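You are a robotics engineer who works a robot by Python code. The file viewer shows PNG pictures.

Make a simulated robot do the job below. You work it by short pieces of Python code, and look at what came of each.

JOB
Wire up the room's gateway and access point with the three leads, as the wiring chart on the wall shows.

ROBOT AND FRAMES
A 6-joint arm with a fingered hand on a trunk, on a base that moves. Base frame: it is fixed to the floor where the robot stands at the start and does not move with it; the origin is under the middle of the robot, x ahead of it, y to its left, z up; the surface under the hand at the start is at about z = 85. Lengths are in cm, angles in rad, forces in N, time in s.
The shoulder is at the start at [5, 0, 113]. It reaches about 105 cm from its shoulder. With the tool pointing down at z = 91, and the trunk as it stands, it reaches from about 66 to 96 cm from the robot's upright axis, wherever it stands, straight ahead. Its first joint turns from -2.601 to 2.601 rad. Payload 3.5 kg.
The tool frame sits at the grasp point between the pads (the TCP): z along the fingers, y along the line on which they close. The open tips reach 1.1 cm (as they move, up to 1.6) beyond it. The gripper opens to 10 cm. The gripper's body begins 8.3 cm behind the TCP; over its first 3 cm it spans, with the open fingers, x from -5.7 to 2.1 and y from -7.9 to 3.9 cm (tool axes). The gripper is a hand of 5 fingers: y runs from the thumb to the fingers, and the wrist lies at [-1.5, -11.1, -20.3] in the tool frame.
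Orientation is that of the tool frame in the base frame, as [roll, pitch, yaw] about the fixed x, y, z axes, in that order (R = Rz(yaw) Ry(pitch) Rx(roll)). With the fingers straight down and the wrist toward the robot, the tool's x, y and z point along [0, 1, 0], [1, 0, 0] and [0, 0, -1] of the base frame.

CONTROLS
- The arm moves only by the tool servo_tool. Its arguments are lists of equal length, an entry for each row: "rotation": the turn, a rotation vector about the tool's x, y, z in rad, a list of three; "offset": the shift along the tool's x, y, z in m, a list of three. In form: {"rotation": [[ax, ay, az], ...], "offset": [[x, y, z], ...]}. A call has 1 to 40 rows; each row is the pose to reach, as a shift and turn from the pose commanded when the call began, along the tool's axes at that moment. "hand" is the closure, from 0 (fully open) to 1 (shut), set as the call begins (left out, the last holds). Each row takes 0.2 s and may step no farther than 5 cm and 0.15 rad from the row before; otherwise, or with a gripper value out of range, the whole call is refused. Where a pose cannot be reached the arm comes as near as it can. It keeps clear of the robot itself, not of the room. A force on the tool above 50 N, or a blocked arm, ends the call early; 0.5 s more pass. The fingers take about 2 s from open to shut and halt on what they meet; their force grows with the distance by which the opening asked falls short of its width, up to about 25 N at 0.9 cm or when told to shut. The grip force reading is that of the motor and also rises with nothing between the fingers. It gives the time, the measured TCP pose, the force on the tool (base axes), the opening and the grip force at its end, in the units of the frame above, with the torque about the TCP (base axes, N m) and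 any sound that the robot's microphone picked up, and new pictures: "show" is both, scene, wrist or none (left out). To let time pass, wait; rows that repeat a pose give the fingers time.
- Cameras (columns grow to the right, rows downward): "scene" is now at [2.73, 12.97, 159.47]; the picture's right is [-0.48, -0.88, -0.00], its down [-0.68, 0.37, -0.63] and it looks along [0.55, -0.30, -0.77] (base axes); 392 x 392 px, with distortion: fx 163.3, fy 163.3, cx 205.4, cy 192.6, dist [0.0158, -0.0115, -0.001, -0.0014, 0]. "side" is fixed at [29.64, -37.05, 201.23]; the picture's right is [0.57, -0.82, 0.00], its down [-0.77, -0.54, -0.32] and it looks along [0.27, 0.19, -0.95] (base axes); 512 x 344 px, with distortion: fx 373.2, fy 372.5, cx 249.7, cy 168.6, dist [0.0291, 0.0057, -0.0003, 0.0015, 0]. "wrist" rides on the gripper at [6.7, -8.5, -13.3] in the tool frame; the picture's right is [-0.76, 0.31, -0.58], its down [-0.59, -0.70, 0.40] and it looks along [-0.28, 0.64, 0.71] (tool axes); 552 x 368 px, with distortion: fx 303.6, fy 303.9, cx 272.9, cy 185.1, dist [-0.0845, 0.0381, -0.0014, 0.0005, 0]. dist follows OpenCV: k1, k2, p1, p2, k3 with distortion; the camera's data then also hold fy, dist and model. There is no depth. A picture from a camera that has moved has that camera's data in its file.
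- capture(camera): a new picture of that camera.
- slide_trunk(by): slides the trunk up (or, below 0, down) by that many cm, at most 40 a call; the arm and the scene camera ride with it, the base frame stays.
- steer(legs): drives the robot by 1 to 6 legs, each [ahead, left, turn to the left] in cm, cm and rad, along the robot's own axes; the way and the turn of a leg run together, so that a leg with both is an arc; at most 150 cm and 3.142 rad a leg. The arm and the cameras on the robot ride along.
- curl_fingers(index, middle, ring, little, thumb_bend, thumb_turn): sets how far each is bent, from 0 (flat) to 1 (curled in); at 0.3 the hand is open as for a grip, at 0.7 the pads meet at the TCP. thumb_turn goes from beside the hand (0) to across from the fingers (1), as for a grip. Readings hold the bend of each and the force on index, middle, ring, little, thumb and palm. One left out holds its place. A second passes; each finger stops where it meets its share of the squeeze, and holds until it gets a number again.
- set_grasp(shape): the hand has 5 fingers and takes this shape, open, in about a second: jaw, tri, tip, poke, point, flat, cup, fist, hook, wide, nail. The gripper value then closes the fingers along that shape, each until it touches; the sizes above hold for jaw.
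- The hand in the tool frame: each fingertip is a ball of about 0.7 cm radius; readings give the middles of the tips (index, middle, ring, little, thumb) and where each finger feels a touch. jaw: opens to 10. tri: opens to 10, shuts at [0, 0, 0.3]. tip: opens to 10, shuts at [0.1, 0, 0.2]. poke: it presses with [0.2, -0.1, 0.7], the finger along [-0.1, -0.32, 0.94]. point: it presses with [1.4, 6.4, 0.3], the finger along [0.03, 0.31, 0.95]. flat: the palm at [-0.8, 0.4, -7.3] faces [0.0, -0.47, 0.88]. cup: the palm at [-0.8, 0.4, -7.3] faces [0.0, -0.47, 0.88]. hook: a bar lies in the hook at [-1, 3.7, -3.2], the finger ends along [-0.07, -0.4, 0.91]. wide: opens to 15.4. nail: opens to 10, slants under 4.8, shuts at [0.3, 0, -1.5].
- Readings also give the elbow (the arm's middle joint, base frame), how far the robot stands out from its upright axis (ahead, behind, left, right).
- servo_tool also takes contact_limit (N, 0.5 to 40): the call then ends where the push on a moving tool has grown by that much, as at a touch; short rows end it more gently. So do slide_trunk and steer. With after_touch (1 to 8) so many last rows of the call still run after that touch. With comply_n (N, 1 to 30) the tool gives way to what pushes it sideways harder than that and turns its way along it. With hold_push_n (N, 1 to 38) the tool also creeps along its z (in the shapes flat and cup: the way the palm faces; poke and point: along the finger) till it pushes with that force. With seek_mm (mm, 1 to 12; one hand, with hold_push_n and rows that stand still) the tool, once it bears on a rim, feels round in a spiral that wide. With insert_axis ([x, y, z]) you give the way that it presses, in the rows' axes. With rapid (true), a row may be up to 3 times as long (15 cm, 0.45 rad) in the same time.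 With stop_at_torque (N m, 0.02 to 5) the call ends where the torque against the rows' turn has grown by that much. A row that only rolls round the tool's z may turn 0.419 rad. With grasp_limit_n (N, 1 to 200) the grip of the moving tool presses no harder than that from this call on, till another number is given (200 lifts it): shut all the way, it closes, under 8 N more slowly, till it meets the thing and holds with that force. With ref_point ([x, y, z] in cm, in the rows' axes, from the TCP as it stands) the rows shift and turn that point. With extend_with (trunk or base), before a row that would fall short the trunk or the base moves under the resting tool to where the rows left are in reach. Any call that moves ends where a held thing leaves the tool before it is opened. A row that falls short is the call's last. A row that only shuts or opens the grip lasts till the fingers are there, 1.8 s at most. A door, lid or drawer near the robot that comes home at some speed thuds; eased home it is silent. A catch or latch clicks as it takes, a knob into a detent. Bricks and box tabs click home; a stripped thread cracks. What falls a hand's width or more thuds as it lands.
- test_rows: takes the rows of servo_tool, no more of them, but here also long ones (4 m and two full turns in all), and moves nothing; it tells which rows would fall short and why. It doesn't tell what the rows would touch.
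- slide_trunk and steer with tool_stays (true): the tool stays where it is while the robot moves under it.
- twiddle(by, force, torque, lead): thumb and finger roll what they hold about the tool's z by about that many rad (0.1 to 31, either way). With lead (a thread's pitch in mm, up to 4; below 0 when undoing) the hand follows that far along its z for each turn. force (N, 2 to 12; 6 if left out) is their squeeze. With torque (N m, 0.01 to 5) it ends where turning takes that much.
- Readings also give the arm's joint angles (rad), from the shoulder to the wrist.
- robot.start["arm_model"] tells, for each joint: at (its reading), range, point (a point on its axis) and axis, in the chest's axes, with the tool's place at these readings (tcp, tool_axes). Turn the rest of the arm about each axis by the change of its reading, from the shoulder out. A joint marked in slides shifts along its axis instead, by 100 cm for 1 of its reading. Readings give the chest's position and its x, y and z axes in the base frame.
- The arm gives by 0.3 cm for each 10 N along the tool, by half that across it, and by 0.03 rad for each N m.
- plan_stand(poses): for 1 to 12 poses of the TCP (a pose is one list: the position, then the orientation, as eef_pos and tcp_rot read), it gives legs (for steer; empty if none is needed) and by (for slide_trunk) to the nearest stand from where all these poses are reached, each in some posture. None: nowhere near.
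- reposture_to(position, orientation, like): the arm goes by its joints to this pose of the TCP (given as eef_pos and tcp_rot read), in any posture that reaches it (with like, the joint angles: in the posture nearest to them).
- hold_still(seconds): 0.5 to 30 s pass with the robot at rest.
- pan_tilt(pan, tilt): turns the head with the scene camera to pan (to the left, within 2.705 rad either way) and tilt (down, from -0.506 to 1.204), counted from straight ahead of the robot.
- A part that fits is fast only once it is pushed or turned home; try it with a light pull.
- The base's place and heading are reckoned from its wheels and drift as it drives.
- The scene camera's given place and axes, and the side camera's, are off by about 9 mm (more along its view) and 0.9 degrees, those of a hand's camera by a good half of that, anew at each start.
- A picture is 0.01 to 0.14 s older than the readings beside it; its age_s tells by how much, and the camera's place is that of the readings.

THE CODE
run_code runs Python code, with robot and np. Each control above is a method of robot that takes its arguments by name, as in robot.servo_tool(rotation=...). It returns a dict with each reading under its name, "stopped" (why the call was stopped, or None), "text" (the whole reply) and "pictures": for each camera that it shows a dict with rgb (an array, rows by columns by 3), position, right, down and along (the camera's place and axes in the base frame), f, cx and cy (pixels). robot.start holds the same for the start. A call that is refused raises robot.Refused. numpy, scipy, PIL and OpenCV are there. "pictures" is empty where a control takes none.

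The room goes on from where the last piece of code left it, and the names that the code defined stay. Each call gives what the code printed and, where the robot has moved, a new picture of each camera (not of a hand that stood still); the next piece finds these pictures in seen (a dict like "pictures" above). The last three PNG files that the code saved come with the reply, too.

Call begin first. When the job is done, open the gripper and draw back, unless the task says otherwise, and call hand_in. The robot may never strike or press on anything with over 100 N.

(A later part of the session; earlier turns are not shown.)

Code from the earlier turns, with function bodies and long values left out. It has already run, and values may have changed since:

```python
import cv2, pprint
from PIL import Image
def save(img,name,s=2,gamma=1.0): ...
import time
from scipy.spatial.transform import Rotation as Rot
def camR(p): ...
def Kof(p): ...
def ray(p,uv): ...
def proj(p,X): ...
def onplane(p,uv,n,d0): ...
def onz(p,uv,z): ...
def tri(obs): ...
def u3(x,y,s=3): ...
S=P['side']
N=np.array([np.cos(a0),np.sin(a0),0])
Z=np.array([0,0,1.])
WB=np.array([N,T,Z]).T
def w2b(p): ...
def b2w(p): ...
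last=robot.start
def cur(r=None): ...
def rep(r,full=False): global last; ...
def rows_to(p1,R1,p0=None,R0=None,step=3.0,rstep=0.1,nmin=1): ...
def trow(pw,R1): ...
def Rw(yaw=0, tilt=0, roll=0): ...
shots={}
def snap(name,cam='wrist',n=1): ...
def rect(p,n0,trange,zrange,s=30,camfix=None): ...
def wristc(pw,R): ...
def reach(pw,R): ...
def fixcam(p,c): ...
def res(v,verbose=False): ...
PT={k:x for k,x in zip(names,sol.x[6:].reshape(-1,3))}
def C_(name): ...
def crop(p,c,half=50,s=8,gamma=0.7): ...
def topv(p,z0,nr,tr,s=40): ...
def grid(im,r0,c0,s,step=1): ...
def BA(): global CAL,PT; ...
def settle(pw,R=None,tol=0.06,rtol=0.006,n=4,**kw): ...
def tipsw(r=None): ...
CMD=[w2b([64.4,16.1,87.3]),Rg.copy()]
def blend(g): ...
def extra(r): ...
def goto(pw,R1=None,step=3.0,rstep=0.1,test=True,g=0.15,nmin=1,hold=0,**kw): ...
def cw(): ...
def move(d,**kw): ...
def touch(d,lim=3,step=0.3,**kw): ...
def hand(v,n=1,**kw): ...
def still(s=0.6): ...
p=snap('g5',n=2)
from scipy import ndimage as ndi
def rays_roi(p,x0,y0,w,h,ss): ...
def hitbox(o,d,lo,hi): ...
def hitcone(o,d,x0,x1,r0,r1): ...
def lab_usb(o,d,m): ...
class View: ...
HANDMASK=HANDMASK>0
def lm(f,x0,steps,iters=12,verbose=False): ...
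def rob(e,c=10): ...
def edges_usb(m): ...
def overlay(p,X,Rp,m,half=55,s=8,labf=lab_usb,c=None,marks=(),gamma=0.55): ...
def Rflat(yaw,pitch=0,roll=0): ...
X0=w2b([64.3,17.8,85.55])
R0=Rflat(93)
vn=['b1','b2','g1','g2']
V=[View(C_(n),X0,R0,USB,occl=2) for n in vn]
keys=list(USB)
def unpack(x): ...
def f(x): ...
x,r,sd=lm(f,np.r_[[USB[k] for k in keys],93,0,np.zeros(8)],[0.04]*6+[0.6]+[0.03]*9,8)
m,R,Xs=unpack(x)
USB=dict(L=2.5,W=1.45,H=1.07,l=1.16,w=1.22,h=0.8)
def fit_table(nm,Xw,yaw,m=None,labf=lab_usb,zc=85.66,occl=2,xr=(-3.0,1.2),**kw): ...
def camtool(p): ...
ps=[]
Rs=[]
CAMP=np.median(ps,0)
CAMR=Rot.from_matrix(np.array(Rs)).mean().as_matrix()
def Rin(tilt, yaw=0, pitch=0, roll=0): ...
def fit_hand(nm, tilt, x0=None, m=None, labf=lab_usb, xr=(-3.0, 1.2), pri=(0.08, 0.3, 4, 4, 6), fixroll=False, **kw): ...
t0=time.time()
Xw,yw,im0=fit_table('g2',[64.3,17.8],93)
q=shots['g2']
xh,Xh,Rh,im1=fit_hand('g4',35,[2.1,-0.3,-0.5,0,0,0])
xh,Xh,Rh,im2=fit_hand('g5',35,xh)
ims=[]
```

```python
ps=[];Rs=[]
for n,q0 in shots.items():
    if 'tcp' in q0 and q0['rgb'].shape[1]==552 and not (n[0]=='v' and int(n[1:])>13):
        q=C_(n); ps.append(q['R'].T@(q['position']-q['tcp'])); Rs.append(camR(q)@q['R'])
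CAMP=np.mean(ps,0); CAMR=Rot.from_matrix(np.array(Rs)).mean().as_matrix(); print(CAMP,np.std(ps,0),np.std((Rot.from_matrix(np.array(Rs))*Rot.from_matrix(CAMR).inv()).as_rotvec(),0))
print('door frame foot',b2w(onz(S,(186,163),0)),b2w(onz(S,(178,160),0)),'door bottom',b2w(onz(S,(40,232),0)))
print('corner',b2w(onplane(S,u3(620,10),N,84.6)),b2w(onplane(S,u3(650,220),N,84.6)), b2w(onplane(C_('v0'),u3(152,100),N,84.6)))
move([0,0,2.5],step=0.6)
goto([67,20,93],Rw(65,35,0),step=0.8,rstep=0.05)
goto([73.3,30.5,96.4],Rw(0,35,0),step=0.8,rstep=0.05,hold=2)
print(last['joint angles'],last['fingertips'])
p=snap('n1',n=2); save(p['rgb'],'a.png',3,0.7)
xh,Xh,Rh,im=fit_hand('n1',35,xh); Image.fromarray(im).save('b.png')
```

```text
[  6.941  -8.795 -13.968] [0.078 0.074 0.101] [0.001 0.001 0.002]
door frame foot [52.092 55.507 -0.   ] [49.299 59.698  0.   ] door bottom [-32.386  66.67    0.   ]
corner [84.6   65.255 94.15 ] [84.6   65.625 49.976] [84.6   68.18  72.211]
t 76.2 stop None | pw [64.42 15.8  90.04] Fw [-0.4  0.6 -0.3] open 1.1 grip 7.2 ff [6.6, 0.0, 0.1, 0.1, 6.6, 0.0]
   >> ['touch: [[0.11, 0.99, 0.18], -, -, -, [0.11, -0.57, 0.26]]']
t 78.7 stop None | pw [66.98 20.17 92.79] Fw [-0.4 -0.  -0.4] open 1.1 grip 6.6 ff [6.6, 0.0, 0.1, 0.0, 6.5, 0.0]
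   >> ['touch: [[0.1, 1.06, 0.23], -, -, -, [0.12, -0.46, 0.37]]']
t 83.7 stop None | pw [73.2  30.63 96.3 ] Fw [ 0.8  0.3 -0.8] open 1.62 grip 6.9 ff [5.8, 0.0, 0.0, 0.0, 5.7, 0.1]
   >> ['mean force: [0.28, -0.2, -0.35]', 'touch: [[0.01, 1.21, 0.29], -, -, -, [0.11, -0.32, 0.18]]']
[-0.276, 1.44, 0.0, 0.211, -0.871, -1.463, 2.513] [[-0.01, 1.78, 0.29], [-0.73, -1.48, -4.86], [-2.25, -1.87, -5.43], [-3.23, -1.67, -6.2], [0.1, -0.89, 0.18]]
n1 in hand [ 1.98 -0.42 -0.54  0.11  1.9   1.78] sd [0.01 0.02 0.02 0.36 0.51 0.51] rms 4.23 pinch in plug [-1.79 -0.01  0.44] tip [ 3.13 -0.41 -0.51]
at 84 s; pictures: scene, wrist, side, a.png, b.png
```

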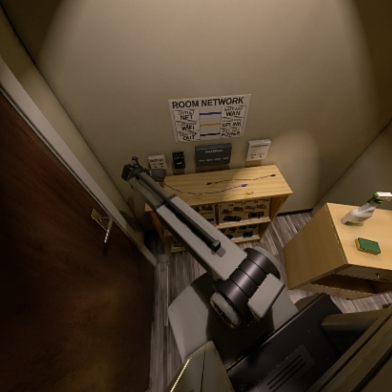

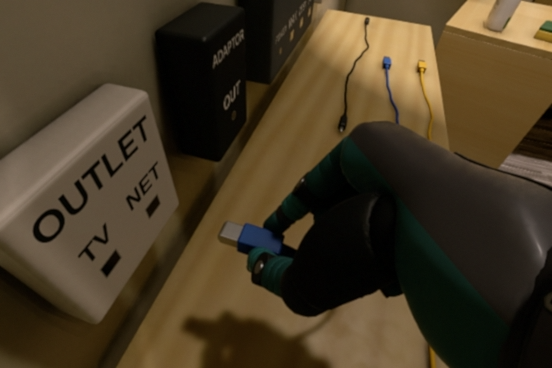

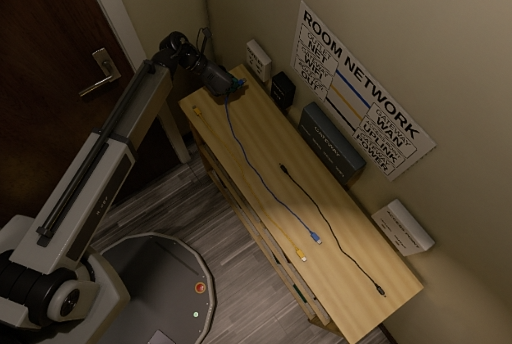

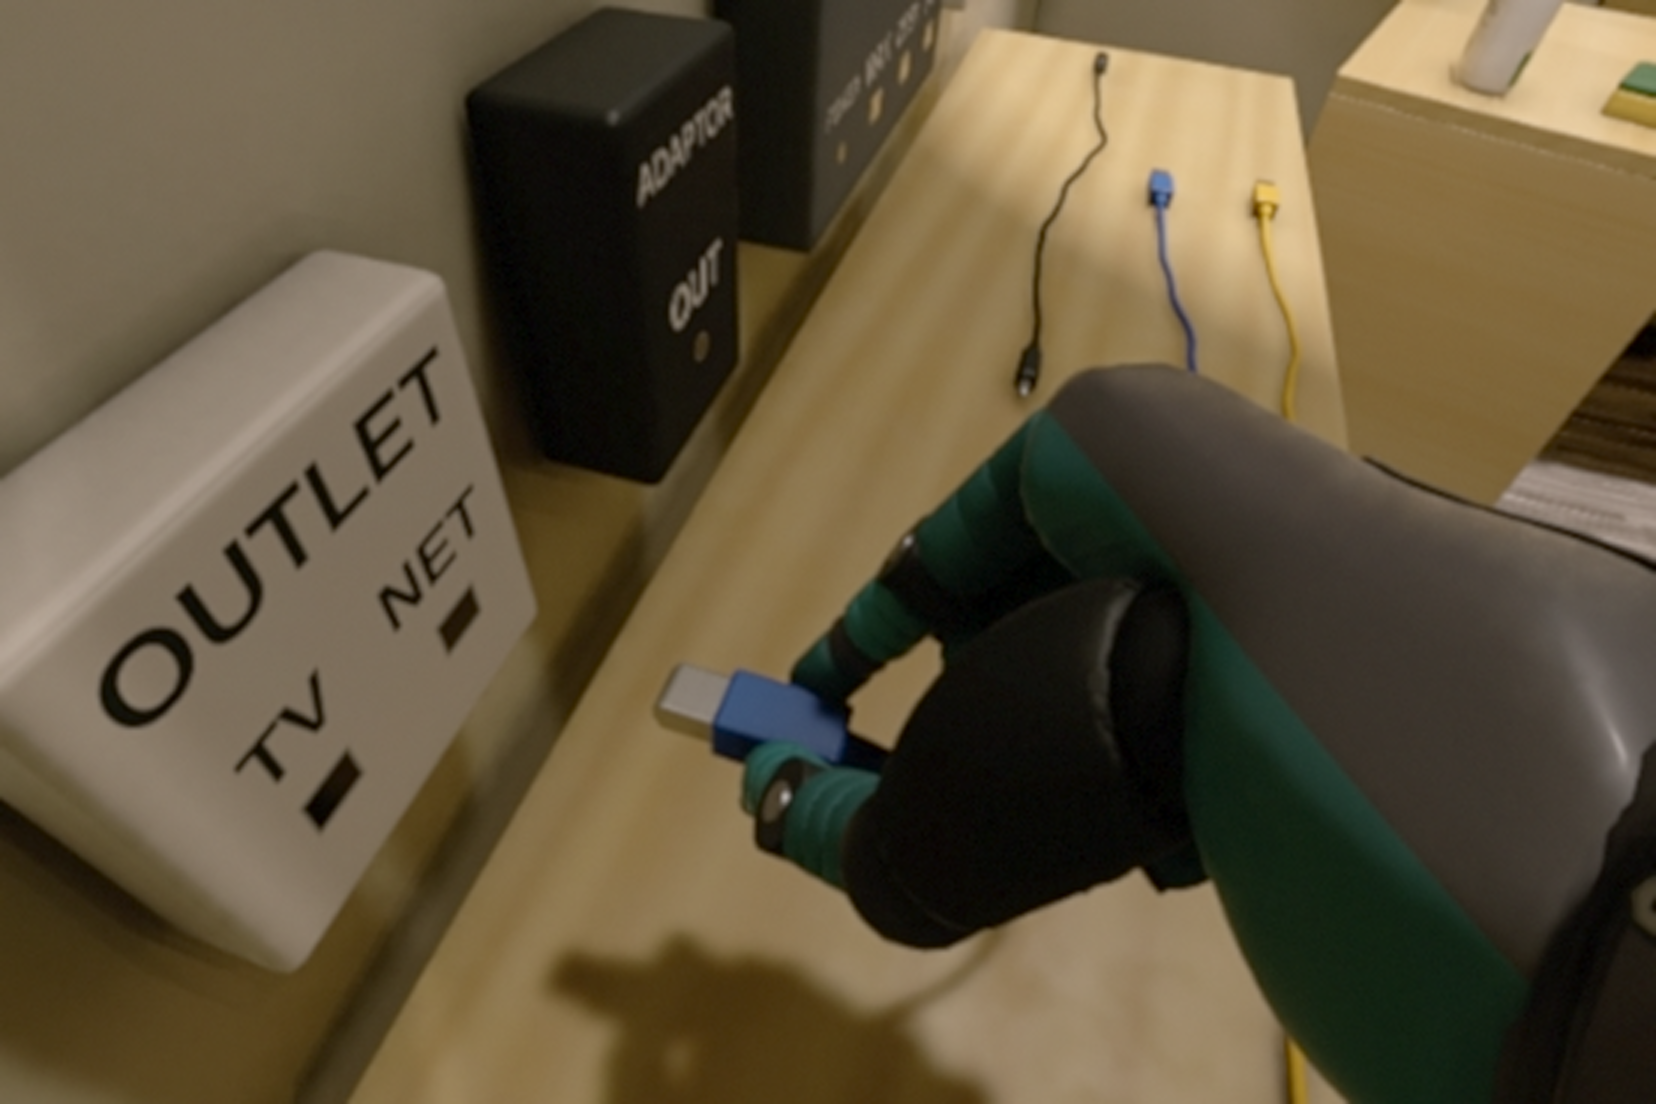

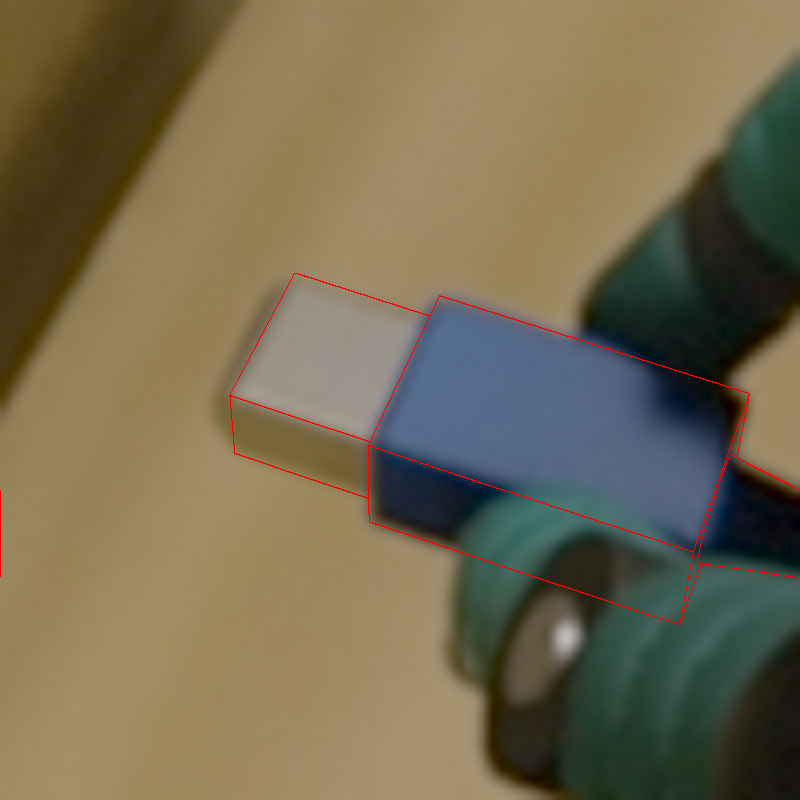

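```python
def view_tool(nm):
    # tool pose implied by the (calibrated) camera pose of this picture
    q=C_(nm); R=camR(q).T@CAMR; return np.array(q['position'])-R@CAMP,R
def fit_port(nm,key,round_=False,mask=None):
    q=C_(nm); w=b2w(PT[key]); c=proj(q,PT[key])[0]; x0,y0=int(c[0])-22,int(c[1])-22; ss=3
    D=rays_roi(q,x0,y0,44,44,ss)@WB; o=b2w(q['position']); Pp=o+D*((w[0]-o[0])/D[:,:1]); U=(Pp[:,1]-w[1]).reshape(44*ss,-1); Vv=(Pp[:,2]-w[2]).reshape(44*ss,-1)
    I=(q['rgb'][y0:y0+44,x0:x0+44]/255.)**0.7*255
    def blur(a): return cv2.resize(cv2.GaussianBlur(a.astype(np.float32),(0,0),0.8*ss),(44,44),interpolation=cv2.INTER_AREA)
    def sd(u,v): return (np.hypot(u,v)-0.28,np.hypot(u,v)-0.42) if round_ else (np.maximum(abs(u)-0.61,abs(v)-0.39),np.maximum(abs(u)-0.75,abs(v)-0.53))
    x=np.zeros(2)
    for padc in (0.45,0.25):
        mk=blur(sd(U-x[0],Vv-x[1])[1]<padc)>0.5
        if mask is not None: mk&=~mask[y0:y0+44,x0:x0+44]
        def f(x):
            a,b=sd(U-x[0],Vv-x[1]); A=np.stack([blur(np.clip(0.5-a/0.03,0,1))[mk],blur(np.clip(0.5-b/0.03,0,1))[mk],np.ones(mk.sum())],1)
            return (A@np.linalg.lstsq(A,I[mk],rcond=None)[0]-I[mk]).ravel()
        if padc==0.45:
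            gs=[(a,b) for a in np.arange(-.3,.31,.1) for b in np.arange(-.4,.41,.1)]; x=np.array(min(gs,key=lambda g:(f(np.array(g))**2).sum()))
        x,r,s=lm(f,x,[0.03,0.03],10)
    return w+np.r_[0,x]
def portpoly(w,round_=False):
    if round_: return np.array([w2b(w+0.28*np.array([0,np.cos(a),np.sin(a)])) for a in np.linspace(0,6.283,16)])
    return np.array([w2b(w+[0,a*0.61,b*0.39]) for a,b in((1,1),(1,-1),(-1,-1),(-1,1))])
def plugmask(nm,X,R,m,labf=lab_usb):
    p=camtool(shots[nm]); D=rays_roi(p,0,0,552,368,1); L,n=labf((CAMP-X)@R,D@R.astype(np.float32),m); return ndi.binary_dilation(L.reshape(368,552)>0,iterations=3)
def assess(nm,key,tilt,x0,m=None,labf=lab_usb,round_=False,doport=True,**kw):
    m=m or USB; x,X,R,_=fit_hand(nm,tilt,x0,m,labf,**kw); pt,Rt=view_tool(nm); q=C_(nm)
    tip=b2w(pt+Rt@(X+R[:,0]*m['l'])); Rp=Rt@R; e=Rot.from_matrix(WB.T@Rp).as_euler('ZYX',degrees=True)*[1,-1,1]
    w0=b2w(PT[key]); w=fit_port(nm,key,round_,plugmask(nm,X,R,m,labf)) if doport else w0
    los=w-b2w(q['position']); u=los[1:]/np.linalg.norm(los[1:]); v=np.array([-u[1],u[0]])
    dv=(w-w0)[1:]@v; du=(w-w0)[1:]@u
    tgt=w0+np.r_[0,v*dv]
    print('port seen-known',(w-w0).round(2),'across %.2f along %.2f'%(dv,du),'| tip',tip.round(2),'target-tip',(tgt-tip).round(2),'ypr',e.round(1))
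    im=overlay(q,pt+Rt@X,Rp,m,55,8,labf,c=proj(q,w2b(tip))[0]+[8,0],marks=[portpoly(w,round_)])
    return x,tgt-tip,e,im
for nm,k in [('n1','NET'),('v13','NET'),('v2','NET'),('v3','NET'),('v17','NET')]: print(nm,fit_port(nm,k)-b2w(PT[k]))
w=b2w(PT['NET'])
goto(w-[3.15+0.7,-0.38,-0.5],Rw(0,35,0),step=0.6,hold=2)
p=snap('n2',n=3)
xh,d,e,im=assess('n2','NET',35,xh); Image.fromarray(im).save('a.png')
```

```text
n1 [0.    0.038 0.177]
v13 [ 0.     0.031 -0.023]
v2 [ 0.     0.076 -0.143]
v3 [ 0.     0.14  -0.015]
v17 [ 0.    -0.027  0.039]
t 85.8 stop None | pw [77.57 30.73 96.22] Fw [-0.3  0.2  0.8] open 1.62 grip 7.0 ff [5.8, 0.0, 0.0, 0.1, 5.8, 0.1]
   >> ['mean force: [-0.25, -0.47, -0.16]', 'touch: [[-0.07, 1.25, 0.33], -, -, -, [0.13, -0.38, 0.22]]']
n2 in hand [ 2.01 -0.5  -0.67 -1.08  1.56  2.03] sd [0.01 0.02 0.03 0.37 0.53 0.53] rms 4.57 pinch in plug [-1.83  0.04  0.55] tip [ 3.17 -0.52 -0.63]
port seen-known [0.   0.05 0.13] across -0.03 along -0.13 | tip [80.76 30.32 95.58] target-tip [ 0.73 -0.13  0.31] ypr [-0.8  1.8  1.6]
at 87 s; pictures: scene, wrist, side, a.png
```

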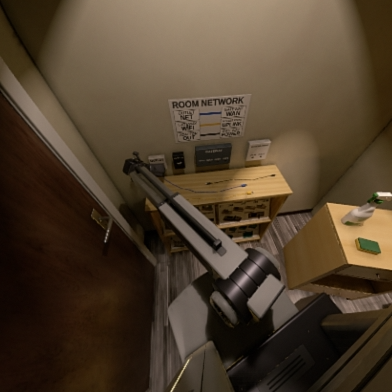

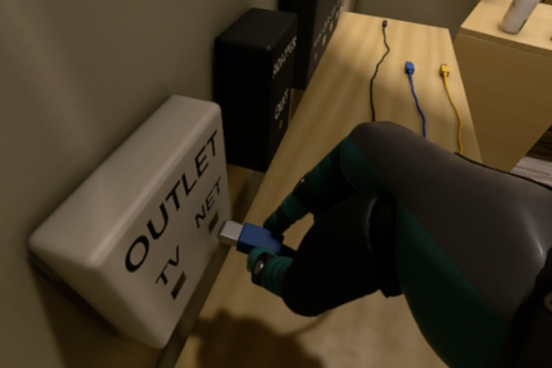

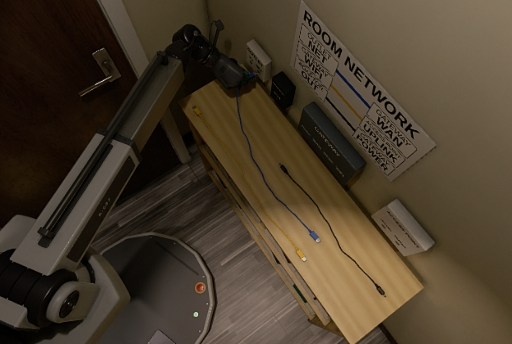

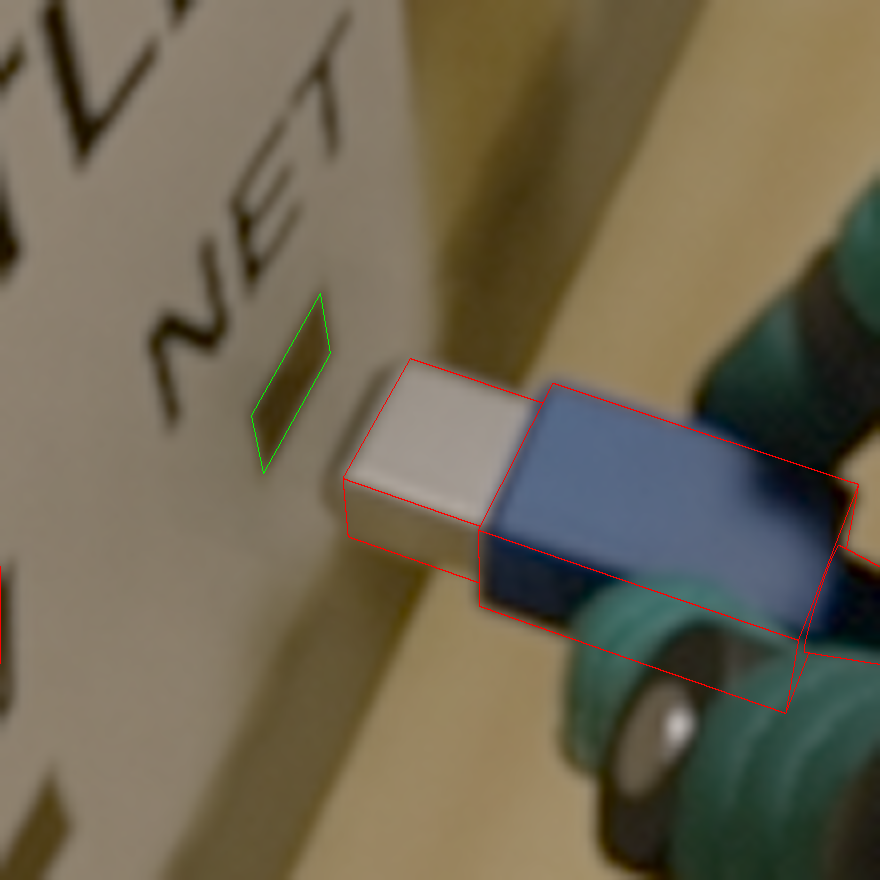

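```python
move([0.25,-0.19,0.22],step=0.2,hold=2,g=0)
p=snap('n3',n=3)
xh,d,e,im1=assess('n3','NET',35,xh)
r=touch([1.0,0,0],3,0.08,g=0)
r=still(0.6); print(r['wrist_torque'])
p=snap('n4',n=3)
xh2,d,e,im2=assess('n4','NET',35,xh,doport=False)
Image.fromarray(np.hstack([im1,im2])).save('a.png')
```

```text
t 87.5 stop None | pw [77.82 30.5  96.51] Fw [ 0.4  0.9 -0.3] open 1.62 grip 6.9 ff [5.8, 0.1, 0.1, 0.1, 5.7, 0.0]
   >> ['mean force: [-0.52, -0.19, -0.03]', 'touch: [[0.08, 1.18, 0.35], -, -, -, [0.13, -0.31, 0.16]]']
n3 in hand [ 2.02 -0.48 -0.6  -0.8   2.78  2.13] sd [0.01 0.02 0.03 0.39 0.57 0.51] rms 4.37 pinch in plug [-1.83  0.03  0.52] tip [ 3.18 -0.49 -0.54]
port seen-known [0.   0.14 0.13] across 0.06 along -0.18 | tip [81.08 30.2  95.82] target-tip [0.41 0.06 0.03] ypr [-0.5  3.1  1.8]
t 89.9 stop stopped in row 9: the force on the tool changed by as much as was asked; the commanded pose now lies on the row's line, as far along as the tool got | pw [78.3  30.69 96.52] Fw [-3.   0.3 -0.5] open 1.32 grip 11.2 ff [10.0, 0.1, 0.0, 0.1, 9.8, 0.0]
   >> ['touch: [[0.09, 1.19, 0.19], -, -, -, [0.08, -0.27, 0.2]]']
t 90.5 stop None | pw [78.32 30.69 96.53] Fw [-2.9 -0.5 -0.5] open 1.26 grip 14.9 ff [13.4, 0.0, 0.1, 0.1, 13.1, 0.1]
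   >> ['mean force: [-2.93, 0.74, -0.28]', 'touch: [[0.08, 1.18, 0.31], -, -, -, [0.08, -0.31, 0.22]]']
[0.02, 0.0, -0.02]
n4 in hand [ 1.94 -0.41 -0.59  0.85  0.2   1.12] sd [0.01 0.02 0.03 0.49 0.71 0.68] rms 4.68 pinch in plug [-1.72  0.07  0.46] tip [ 3.1  -0.39 -0.58]
port seen-known [0. 0. 0.] across 0.00 along 0.00 | tip [81.35 30.33 95.86] target-tip [ 0.14 -0.12  0.01] ypr [1.1 0.4 0.8]
at 91 s; pictures: scene, wrist, side, a.png
```

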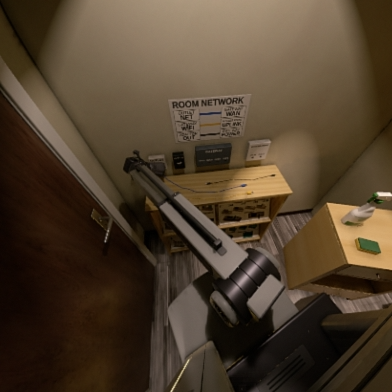

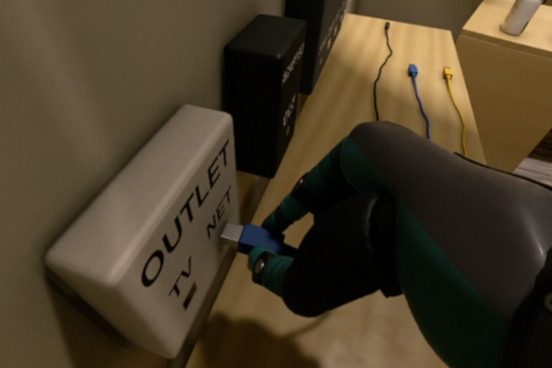

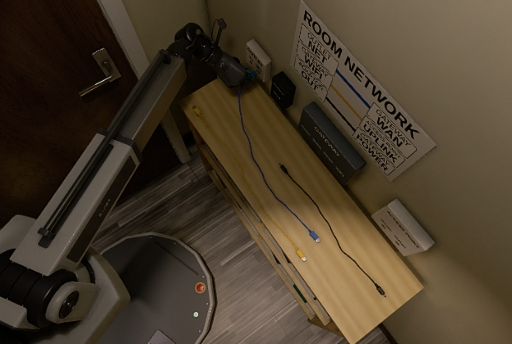

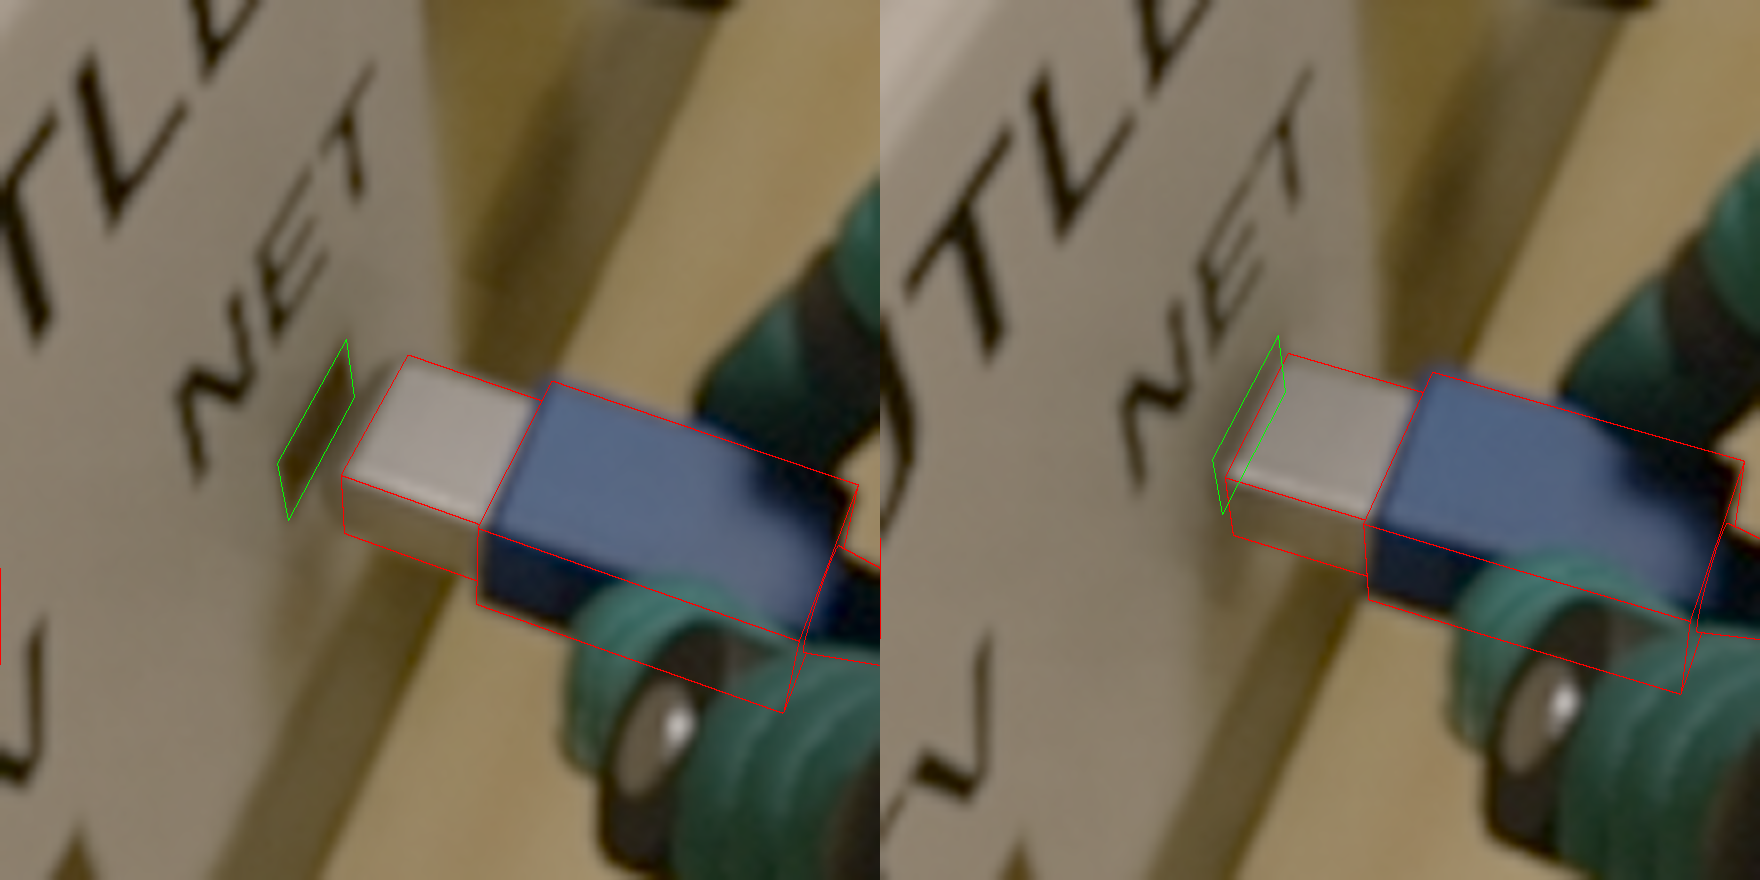

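```python
r=touch([0.5,0,0],4,0.05,g=0)
r=still(0.6); print(r['wrist_torque'])
p=snap('n5',n=3)
xh2,d,e,im2=assess('n5','NET',35,xh2,doport=False)
im1=crop(p,(240,235),55,8,0.55)[0]
Image.fromarray(np.hstack([im1,im2])).save('a.png')
```

```text
t 93.1 stop stopped in row 10: the force on the tool changed by as much as was asked; the commanded pose now lies on the row's line, as far along as the tool got | pw [78.5  30.61 96.34] Fw [-3.6 -0.7 -0.3] open 1.64 grip 14.4 ff [13.8, 0.0, 0.0, 0.0, 13.5, 0.0]
   >> ['touch: [[0.23, 1.33, 0.3], -, -, -, [0.22, -0.16, 0.19]]']
t 93.7 stop None | pw [78.48 30.63 96.34] Fw [-3.7 -0.4 -0.3] open 1.64 grip 15.4 ff [13.7, 0.0, 0.0, 0.0, 13.6, 0.0]
   >> ['mean force: [-3.98, 1.06, -0.01]', 'touch: [[0.21, 1.22, 0.33], -, -, -, [0.16, -0.22, 0.17]]']
[0.01, 0.01, -0.02]
n5 in hand [ 1.88 -0.45 -0.54  1.2  -0.53  0.44] sd [0.01 0.02 0.03 0.51 0.71 0.77] rms 4.86 pinch in plug [-1.59  0.08  0.44] tip [ 3.04 -0.43 -0.55]
port seen-known [0. 0. 0.] across 0.00 along 0.00 | tip [81.43 30.22 95.94] target-tip [ 0.06 -0.01 -0.07] ypr [ 1.5 -0.3  0. ]
at 94 s; pictures: scene, wrist, side, a.png
```

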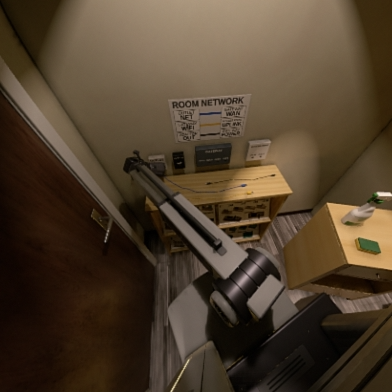

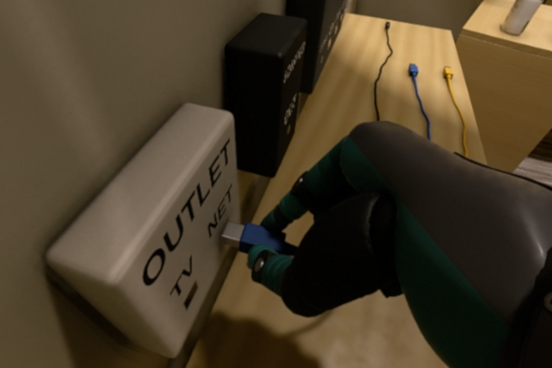

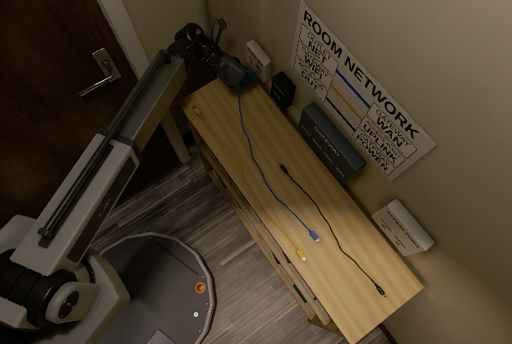

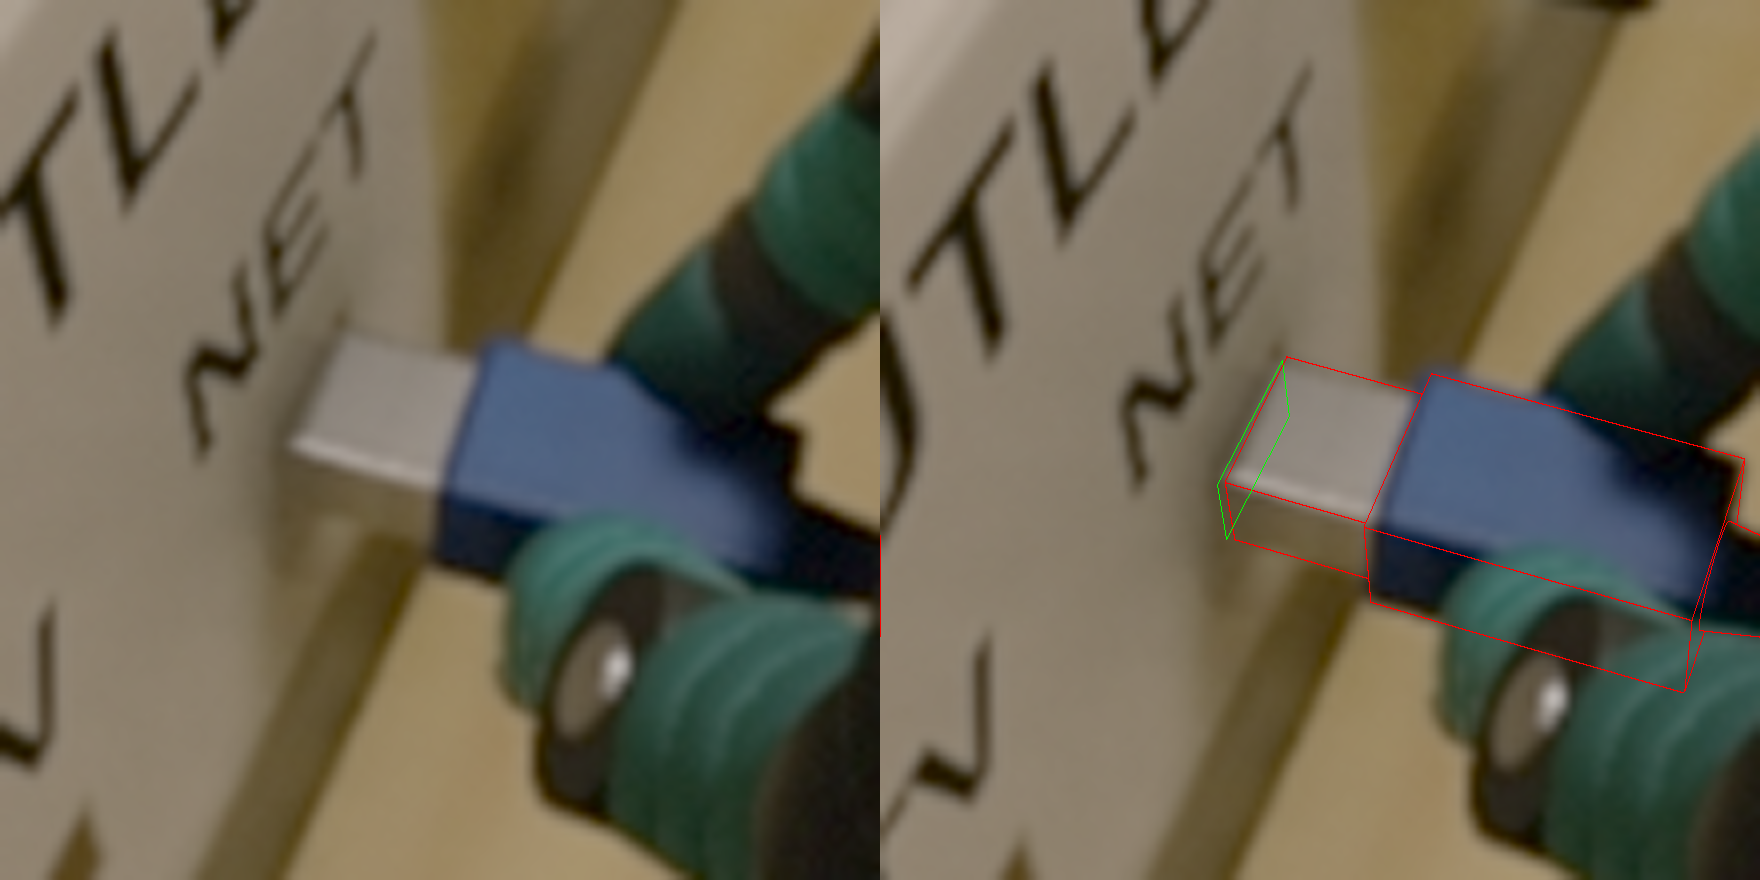

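```python
REF={}
def mkref(key,nm,round_=False):
    w=fit_port(nm,key,round_); im=rect(C_(nm),w[0],(w[1]+2.2,w[1]-2.2),(w[2]+2.4,w[2]+0.75),s=40).mean(2); REF[key]=im; return im
def label_port(nm,key):
    w=b2w(PT[key]); ref=REF[key]; im=rect(C_(nm),w[0],(w[1]+3.2,w[1]-3.2),(w[2]+3.4,w[2]-0.25),s=40).mean(2)
    hp=lambda a:(cv2.GaussianBlur(a,(0,0),2.0)-cv2.GaussianBlur(a,(0,0),14)).astype(np.float32)
    cc=cv2.matchTemplate(hp(im),hp(ref),cv2.TM_CCOEFF_NORMED); y,x=np.unravel_index(cc.argmax(),cc.shape)
    return w+np.array([0,1-x/40,1-y/40]),cc.max()
refs=[mkref('NET','v13'),mkref('WAN','v6'),mkref('WIFI','v6'),mkref('UPLINK','v7'),mkref('POWER','v5',True),mkref('OUT','v3',True)]
save(np.repeat(np.hstack([r[:66,:176] for r in refs])[...,None],3,2).clip(0,255),'b.png',1.5,0.6)
for nm in ['n1','n2','n3','n4','n5']: 
    w,c=label_port(nm,'NET'); print(nm,w-b2w(PT['NET']),c)
def showport(nm,key,c=(240,235),half=40,s=11,round_=False):
    q=C_(nm); w,_=label_port(nm,key); im,(x0,y0,s)=crop(q,c,half,s,0.55); im=im.copy()
    uv=(proj(q,portpoly(w,round_))-[x0,y0]+0.5)*s-0.5; cv2.polylines(im,[np.round(uv).astype(np.int32)],True,(0,255,0),1); return im
Image.fromarray(np.hstack([showport('n3','NET',(230,235)),showport('n5','NET',(230,235))])).save('a.png')
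```

```text
n1 [0.   0.05 0.15] 0.9620327
n2 [0.    0.05  0.125] 0.92840797
n3 [0.    0.175 0.15 ] 0.91627586
n4 [ 0.     0.05  -0.075] 0.9313607
n5 [0.    0.075 0.25 ] 0.91980195
at 94 s; pictures: b.png, a.png
```

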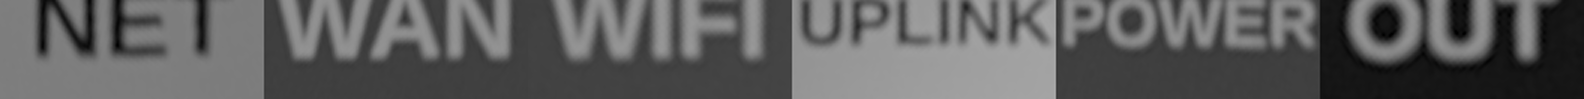

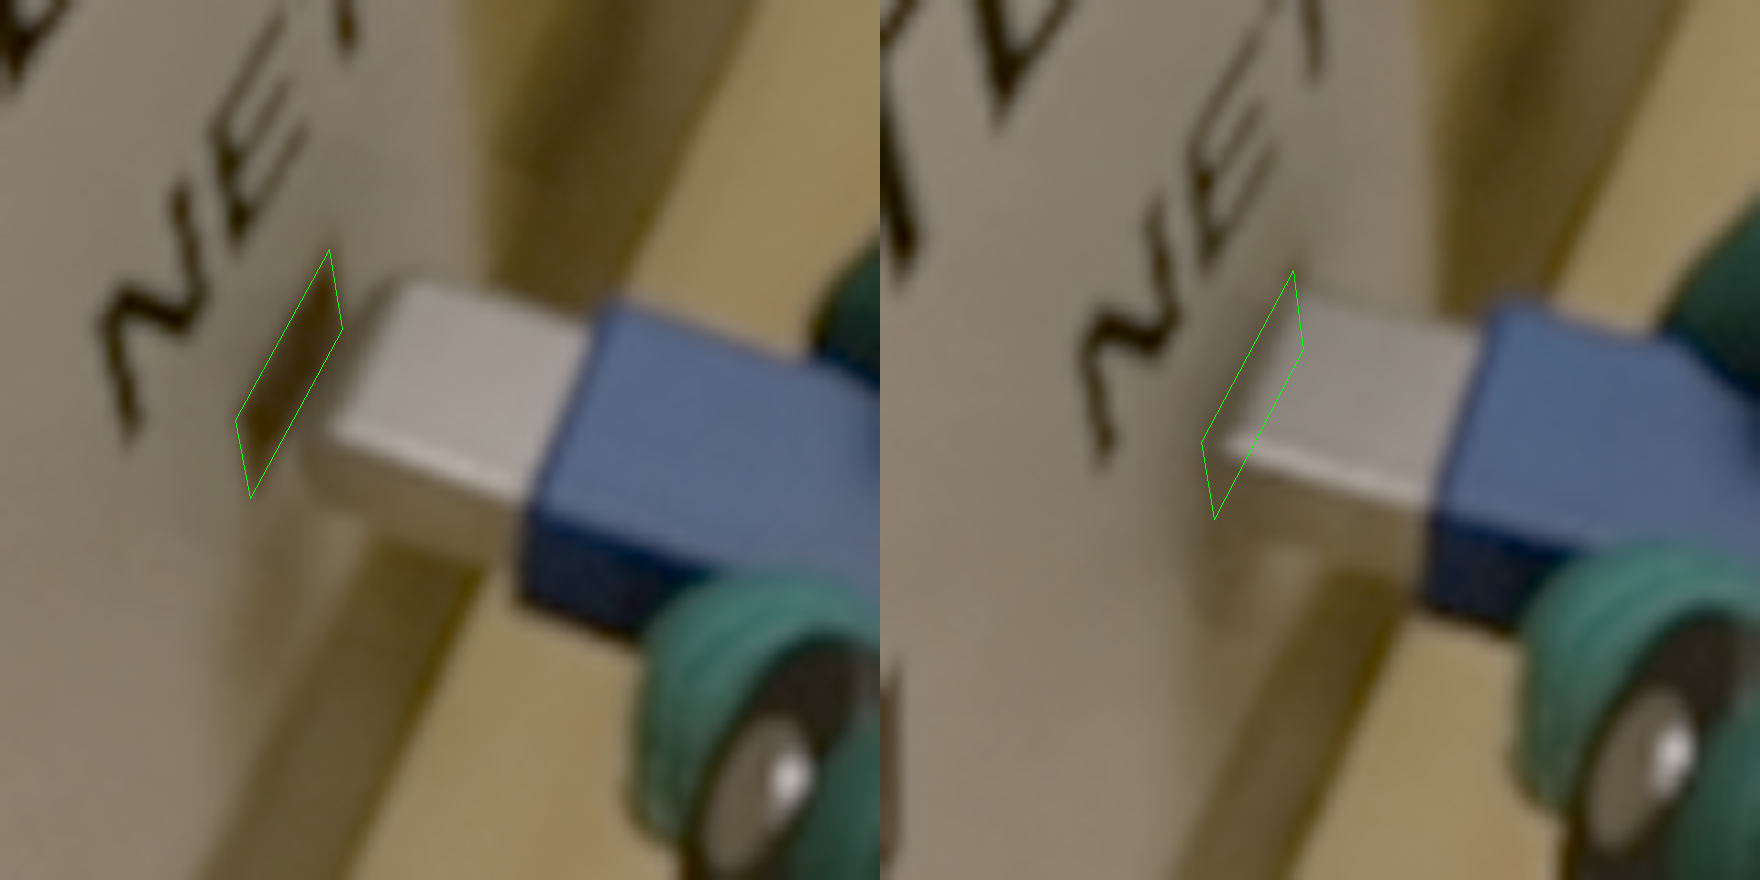

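```python
r=still(0.6); print(r['fingertips'])
def seek(F=10,mm=3,n=3,**kw):
    ax=(CMD[1].T@N).tolist()
    r=rep(robot.servo_tool(rotation=[[0,0,0]]*n,offset=[[0,0,0]]*n,hold_push_n=F,seek_mm=mm,insert_axis=ax,**kw)); extra(r); CMD[0]=cur()[0]; return r
r=seek(10,3); print(r['text'])
p=snap('n6',n=3)
Image.fromarray(showport('n6','NET',(240,235),55,8)).save('a.png')
```

```text
t 94.3 stop None | pw [78.46 30.63 96.34] Fw [-6.3  0.3  0.3] open 1.63 grip 15.7 ff [13.5, 0.0, 0.0, 0.0, 13.9, 0.0]
   >> ['mean force: [-4.38, 0.86, 0.17]', 'touch: [[0.28, 1.16, 0.31], -, -, -, [0.16, -0.3, 0.2]]']
[[0.16, 1.6, 0.33], [-0.73, -1.48, -4.86], [-2.25, -1.87, -5.43], [-3.23, -1.67, -6.2], [0.23, -0.78, 0.13]]
t 99.2 stop stopped in row 3: it sank and bears again, or is held from two sides; the commanded pose is now the measured one | pw [78.84 30.59 96.33] Fw [-3.7  0.3  0.9] open 0.79 grip 15.0 ff [13.0, 0.0, 0.0, 0.1, 12.7, 0.0]
   >> ['mean force: [-4.39, 1.91, 0.03]', 'touch: [[0.09, 1.21, 0.32], -, -, -, [0.19, -0.27, 0.2]]', 'the tool went since the first touch: [0.45, -0.28, -0.08]']
t: 99.2
eef_pos: [84.55, 1.87, 96.33]
tcp_rot: [3.132, -0.606, -0.4]
wrist_force: [-3.4, 1.6, 0.9]
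mean force: [-4.39, 1.91, 0.03]
wrist_torque: [-0.03, 0.02, -0.07]
opening: 0.79
grip_force: 15.0
shape: tip
bend: [0.65, 1.0, 1.0, 1.0, 0.68, 1.0]
finger forces: [13.0, 0.0, 0.0, 0.1, 12.7, 0.0]
fingertips: [[0.07, 1.38, 0.24], [-0.73, -1.48, -4.86], [-2.25, -1.87, -5.43], [-3.23, -1.67, -6.2], [0.3, -0.75, 0.17]]
touch: [[0.09, 1.21, 0.32], -, -, -, [0.19, -0.27, 0.2]]
joint angles: [-0.232, 1.45, 0.0, 0.267, -0.866, -1.487, 2.505]
elbow: [67.58, 14.66, 113.24]
joints allow a turn about the tool's z of: [0.698, -1.92]
the tool went since the first touch: [0.45, -0.28, -0.08]
trunk travel left (down, up): [-70.5, 0.5]
robot x, y, heading: [-0.06, -0.1, 0.001]
stands out: [87.4, 31.0, 31.0, 31.0]
chest position: [-0.09, 0.15, 120.99]
chest axes: [[1.0, -0.0001, 0.0007], [0.0001, 1.0, -0.0012], [-0.0007, 0.0012, 1.0]]
head pan, tilt: [-0.503, 0.887]
stopped in row 3: it sank and bears again, or is held from two sides; the commanded pose is now the measured one
at 100 s; pictures: scene, wrist, side, a.png
```

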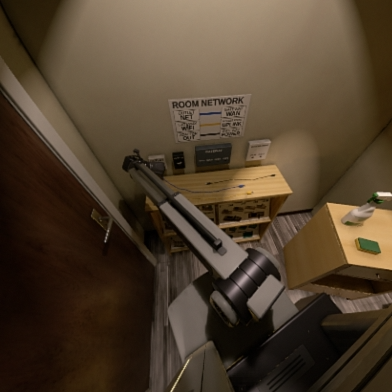

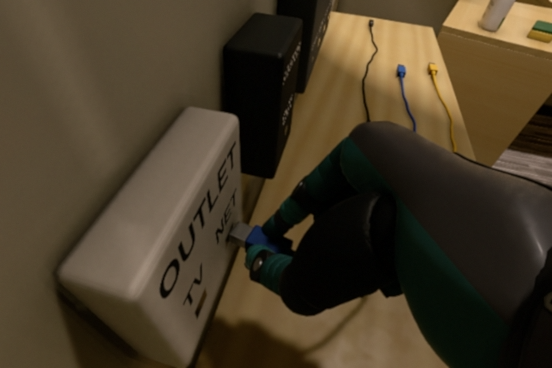

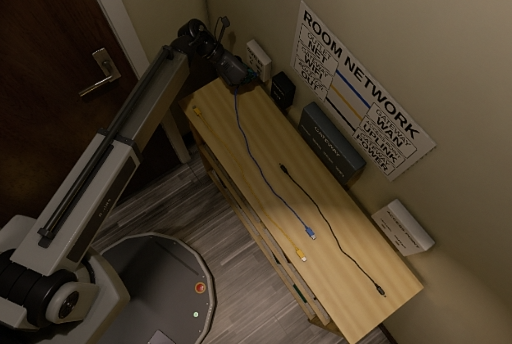

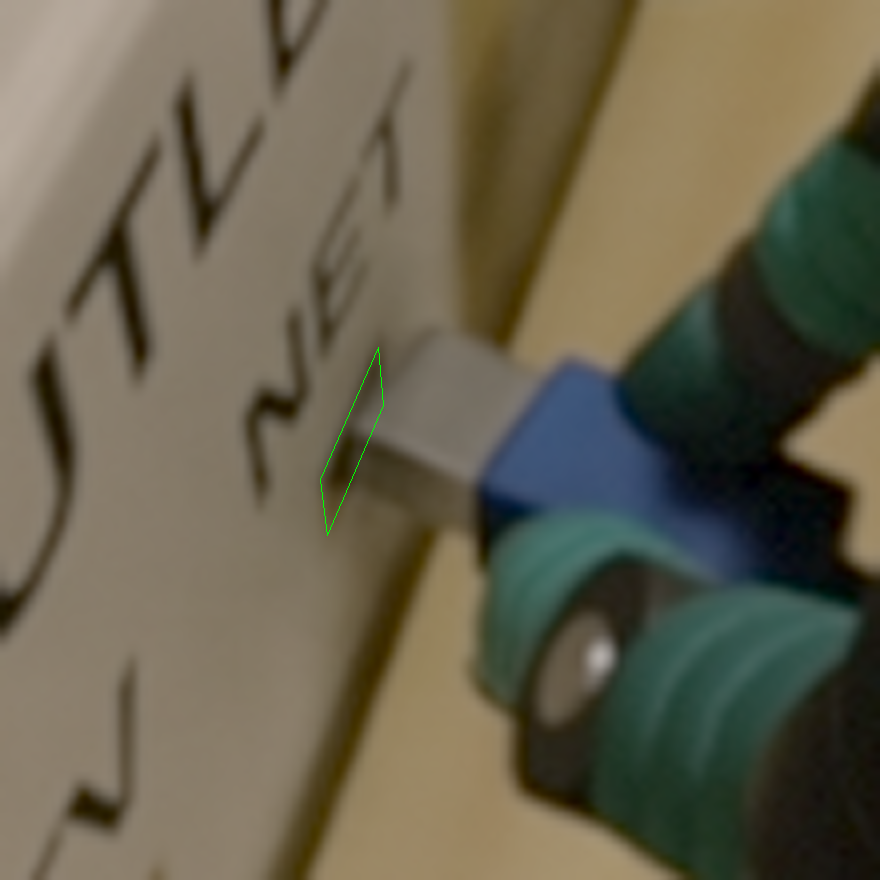

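```python
CMD[0],CMD[1]=cur()
move([-1.5,0,0],step=0.25,hold=2,g=0)
goto([76.5,30.6,96.3],Rw(0,35,0),step=0.3,rstep=0.02,hold=2)
print(last['fingertips'])
p=snap('n7',n=3)
xh,Xh,Rh,im=fit_hand('n7',35,[1.5,-0.5,-0.55,-10,0,0],pri=(0.1,0.4,20,20,20))
Image.fromarray(np.hstack([crop(p,(255,235),50,8,0.55)[0],im])).save('a.png')
```

```text
t 102.9 stop None | pw [77.67 30.38 96.27] Fw [-0.1 -0.4  0.1] open 0.92 grip 6.9 ff [5.5, 0.0, 0.1, 0.0, 5.4, 0.1]
   >> ['mean force: [0.23, 0.02, -0.19]', 'touch: [[0.07, 1.16, 0.27], -, -, -, [0.07, -0.3, 0.13]]']
t 104.6 stop None | pw [76.64 30.53 96.16] Fw [0.  0.  0.1] open 0.92 grip 6.9 ff [5.3, 0.1, 0.1, 0.1, 5.4, 0.0]
   >> ['mean force: [0.16, 0.13, 0.17]', 'touch: [[0.12, 1.16, 0.28], -, -, -, [0.12, -0.33, 0.26]]']
[[0.07, 1.38, 0.24], [-0.73, -1.48, -4.86], [-2.25, -1.87, -5.43], [-3.23, -1.67, -6.2], [0.21, -0.89, 0.2]]
n7 in hand [ 1.41 -0.4  -0.49 -5.12  3.26  3.15] sd [0.01 0.02 0.04 0.48 0.76 0.81] rms 4.54 pinch in plug [-1.15  0.07  0.45] tip [ 2.56 -0.5  -0.42]
at 105 s; pictures: scene, wrist, side, a.png
```

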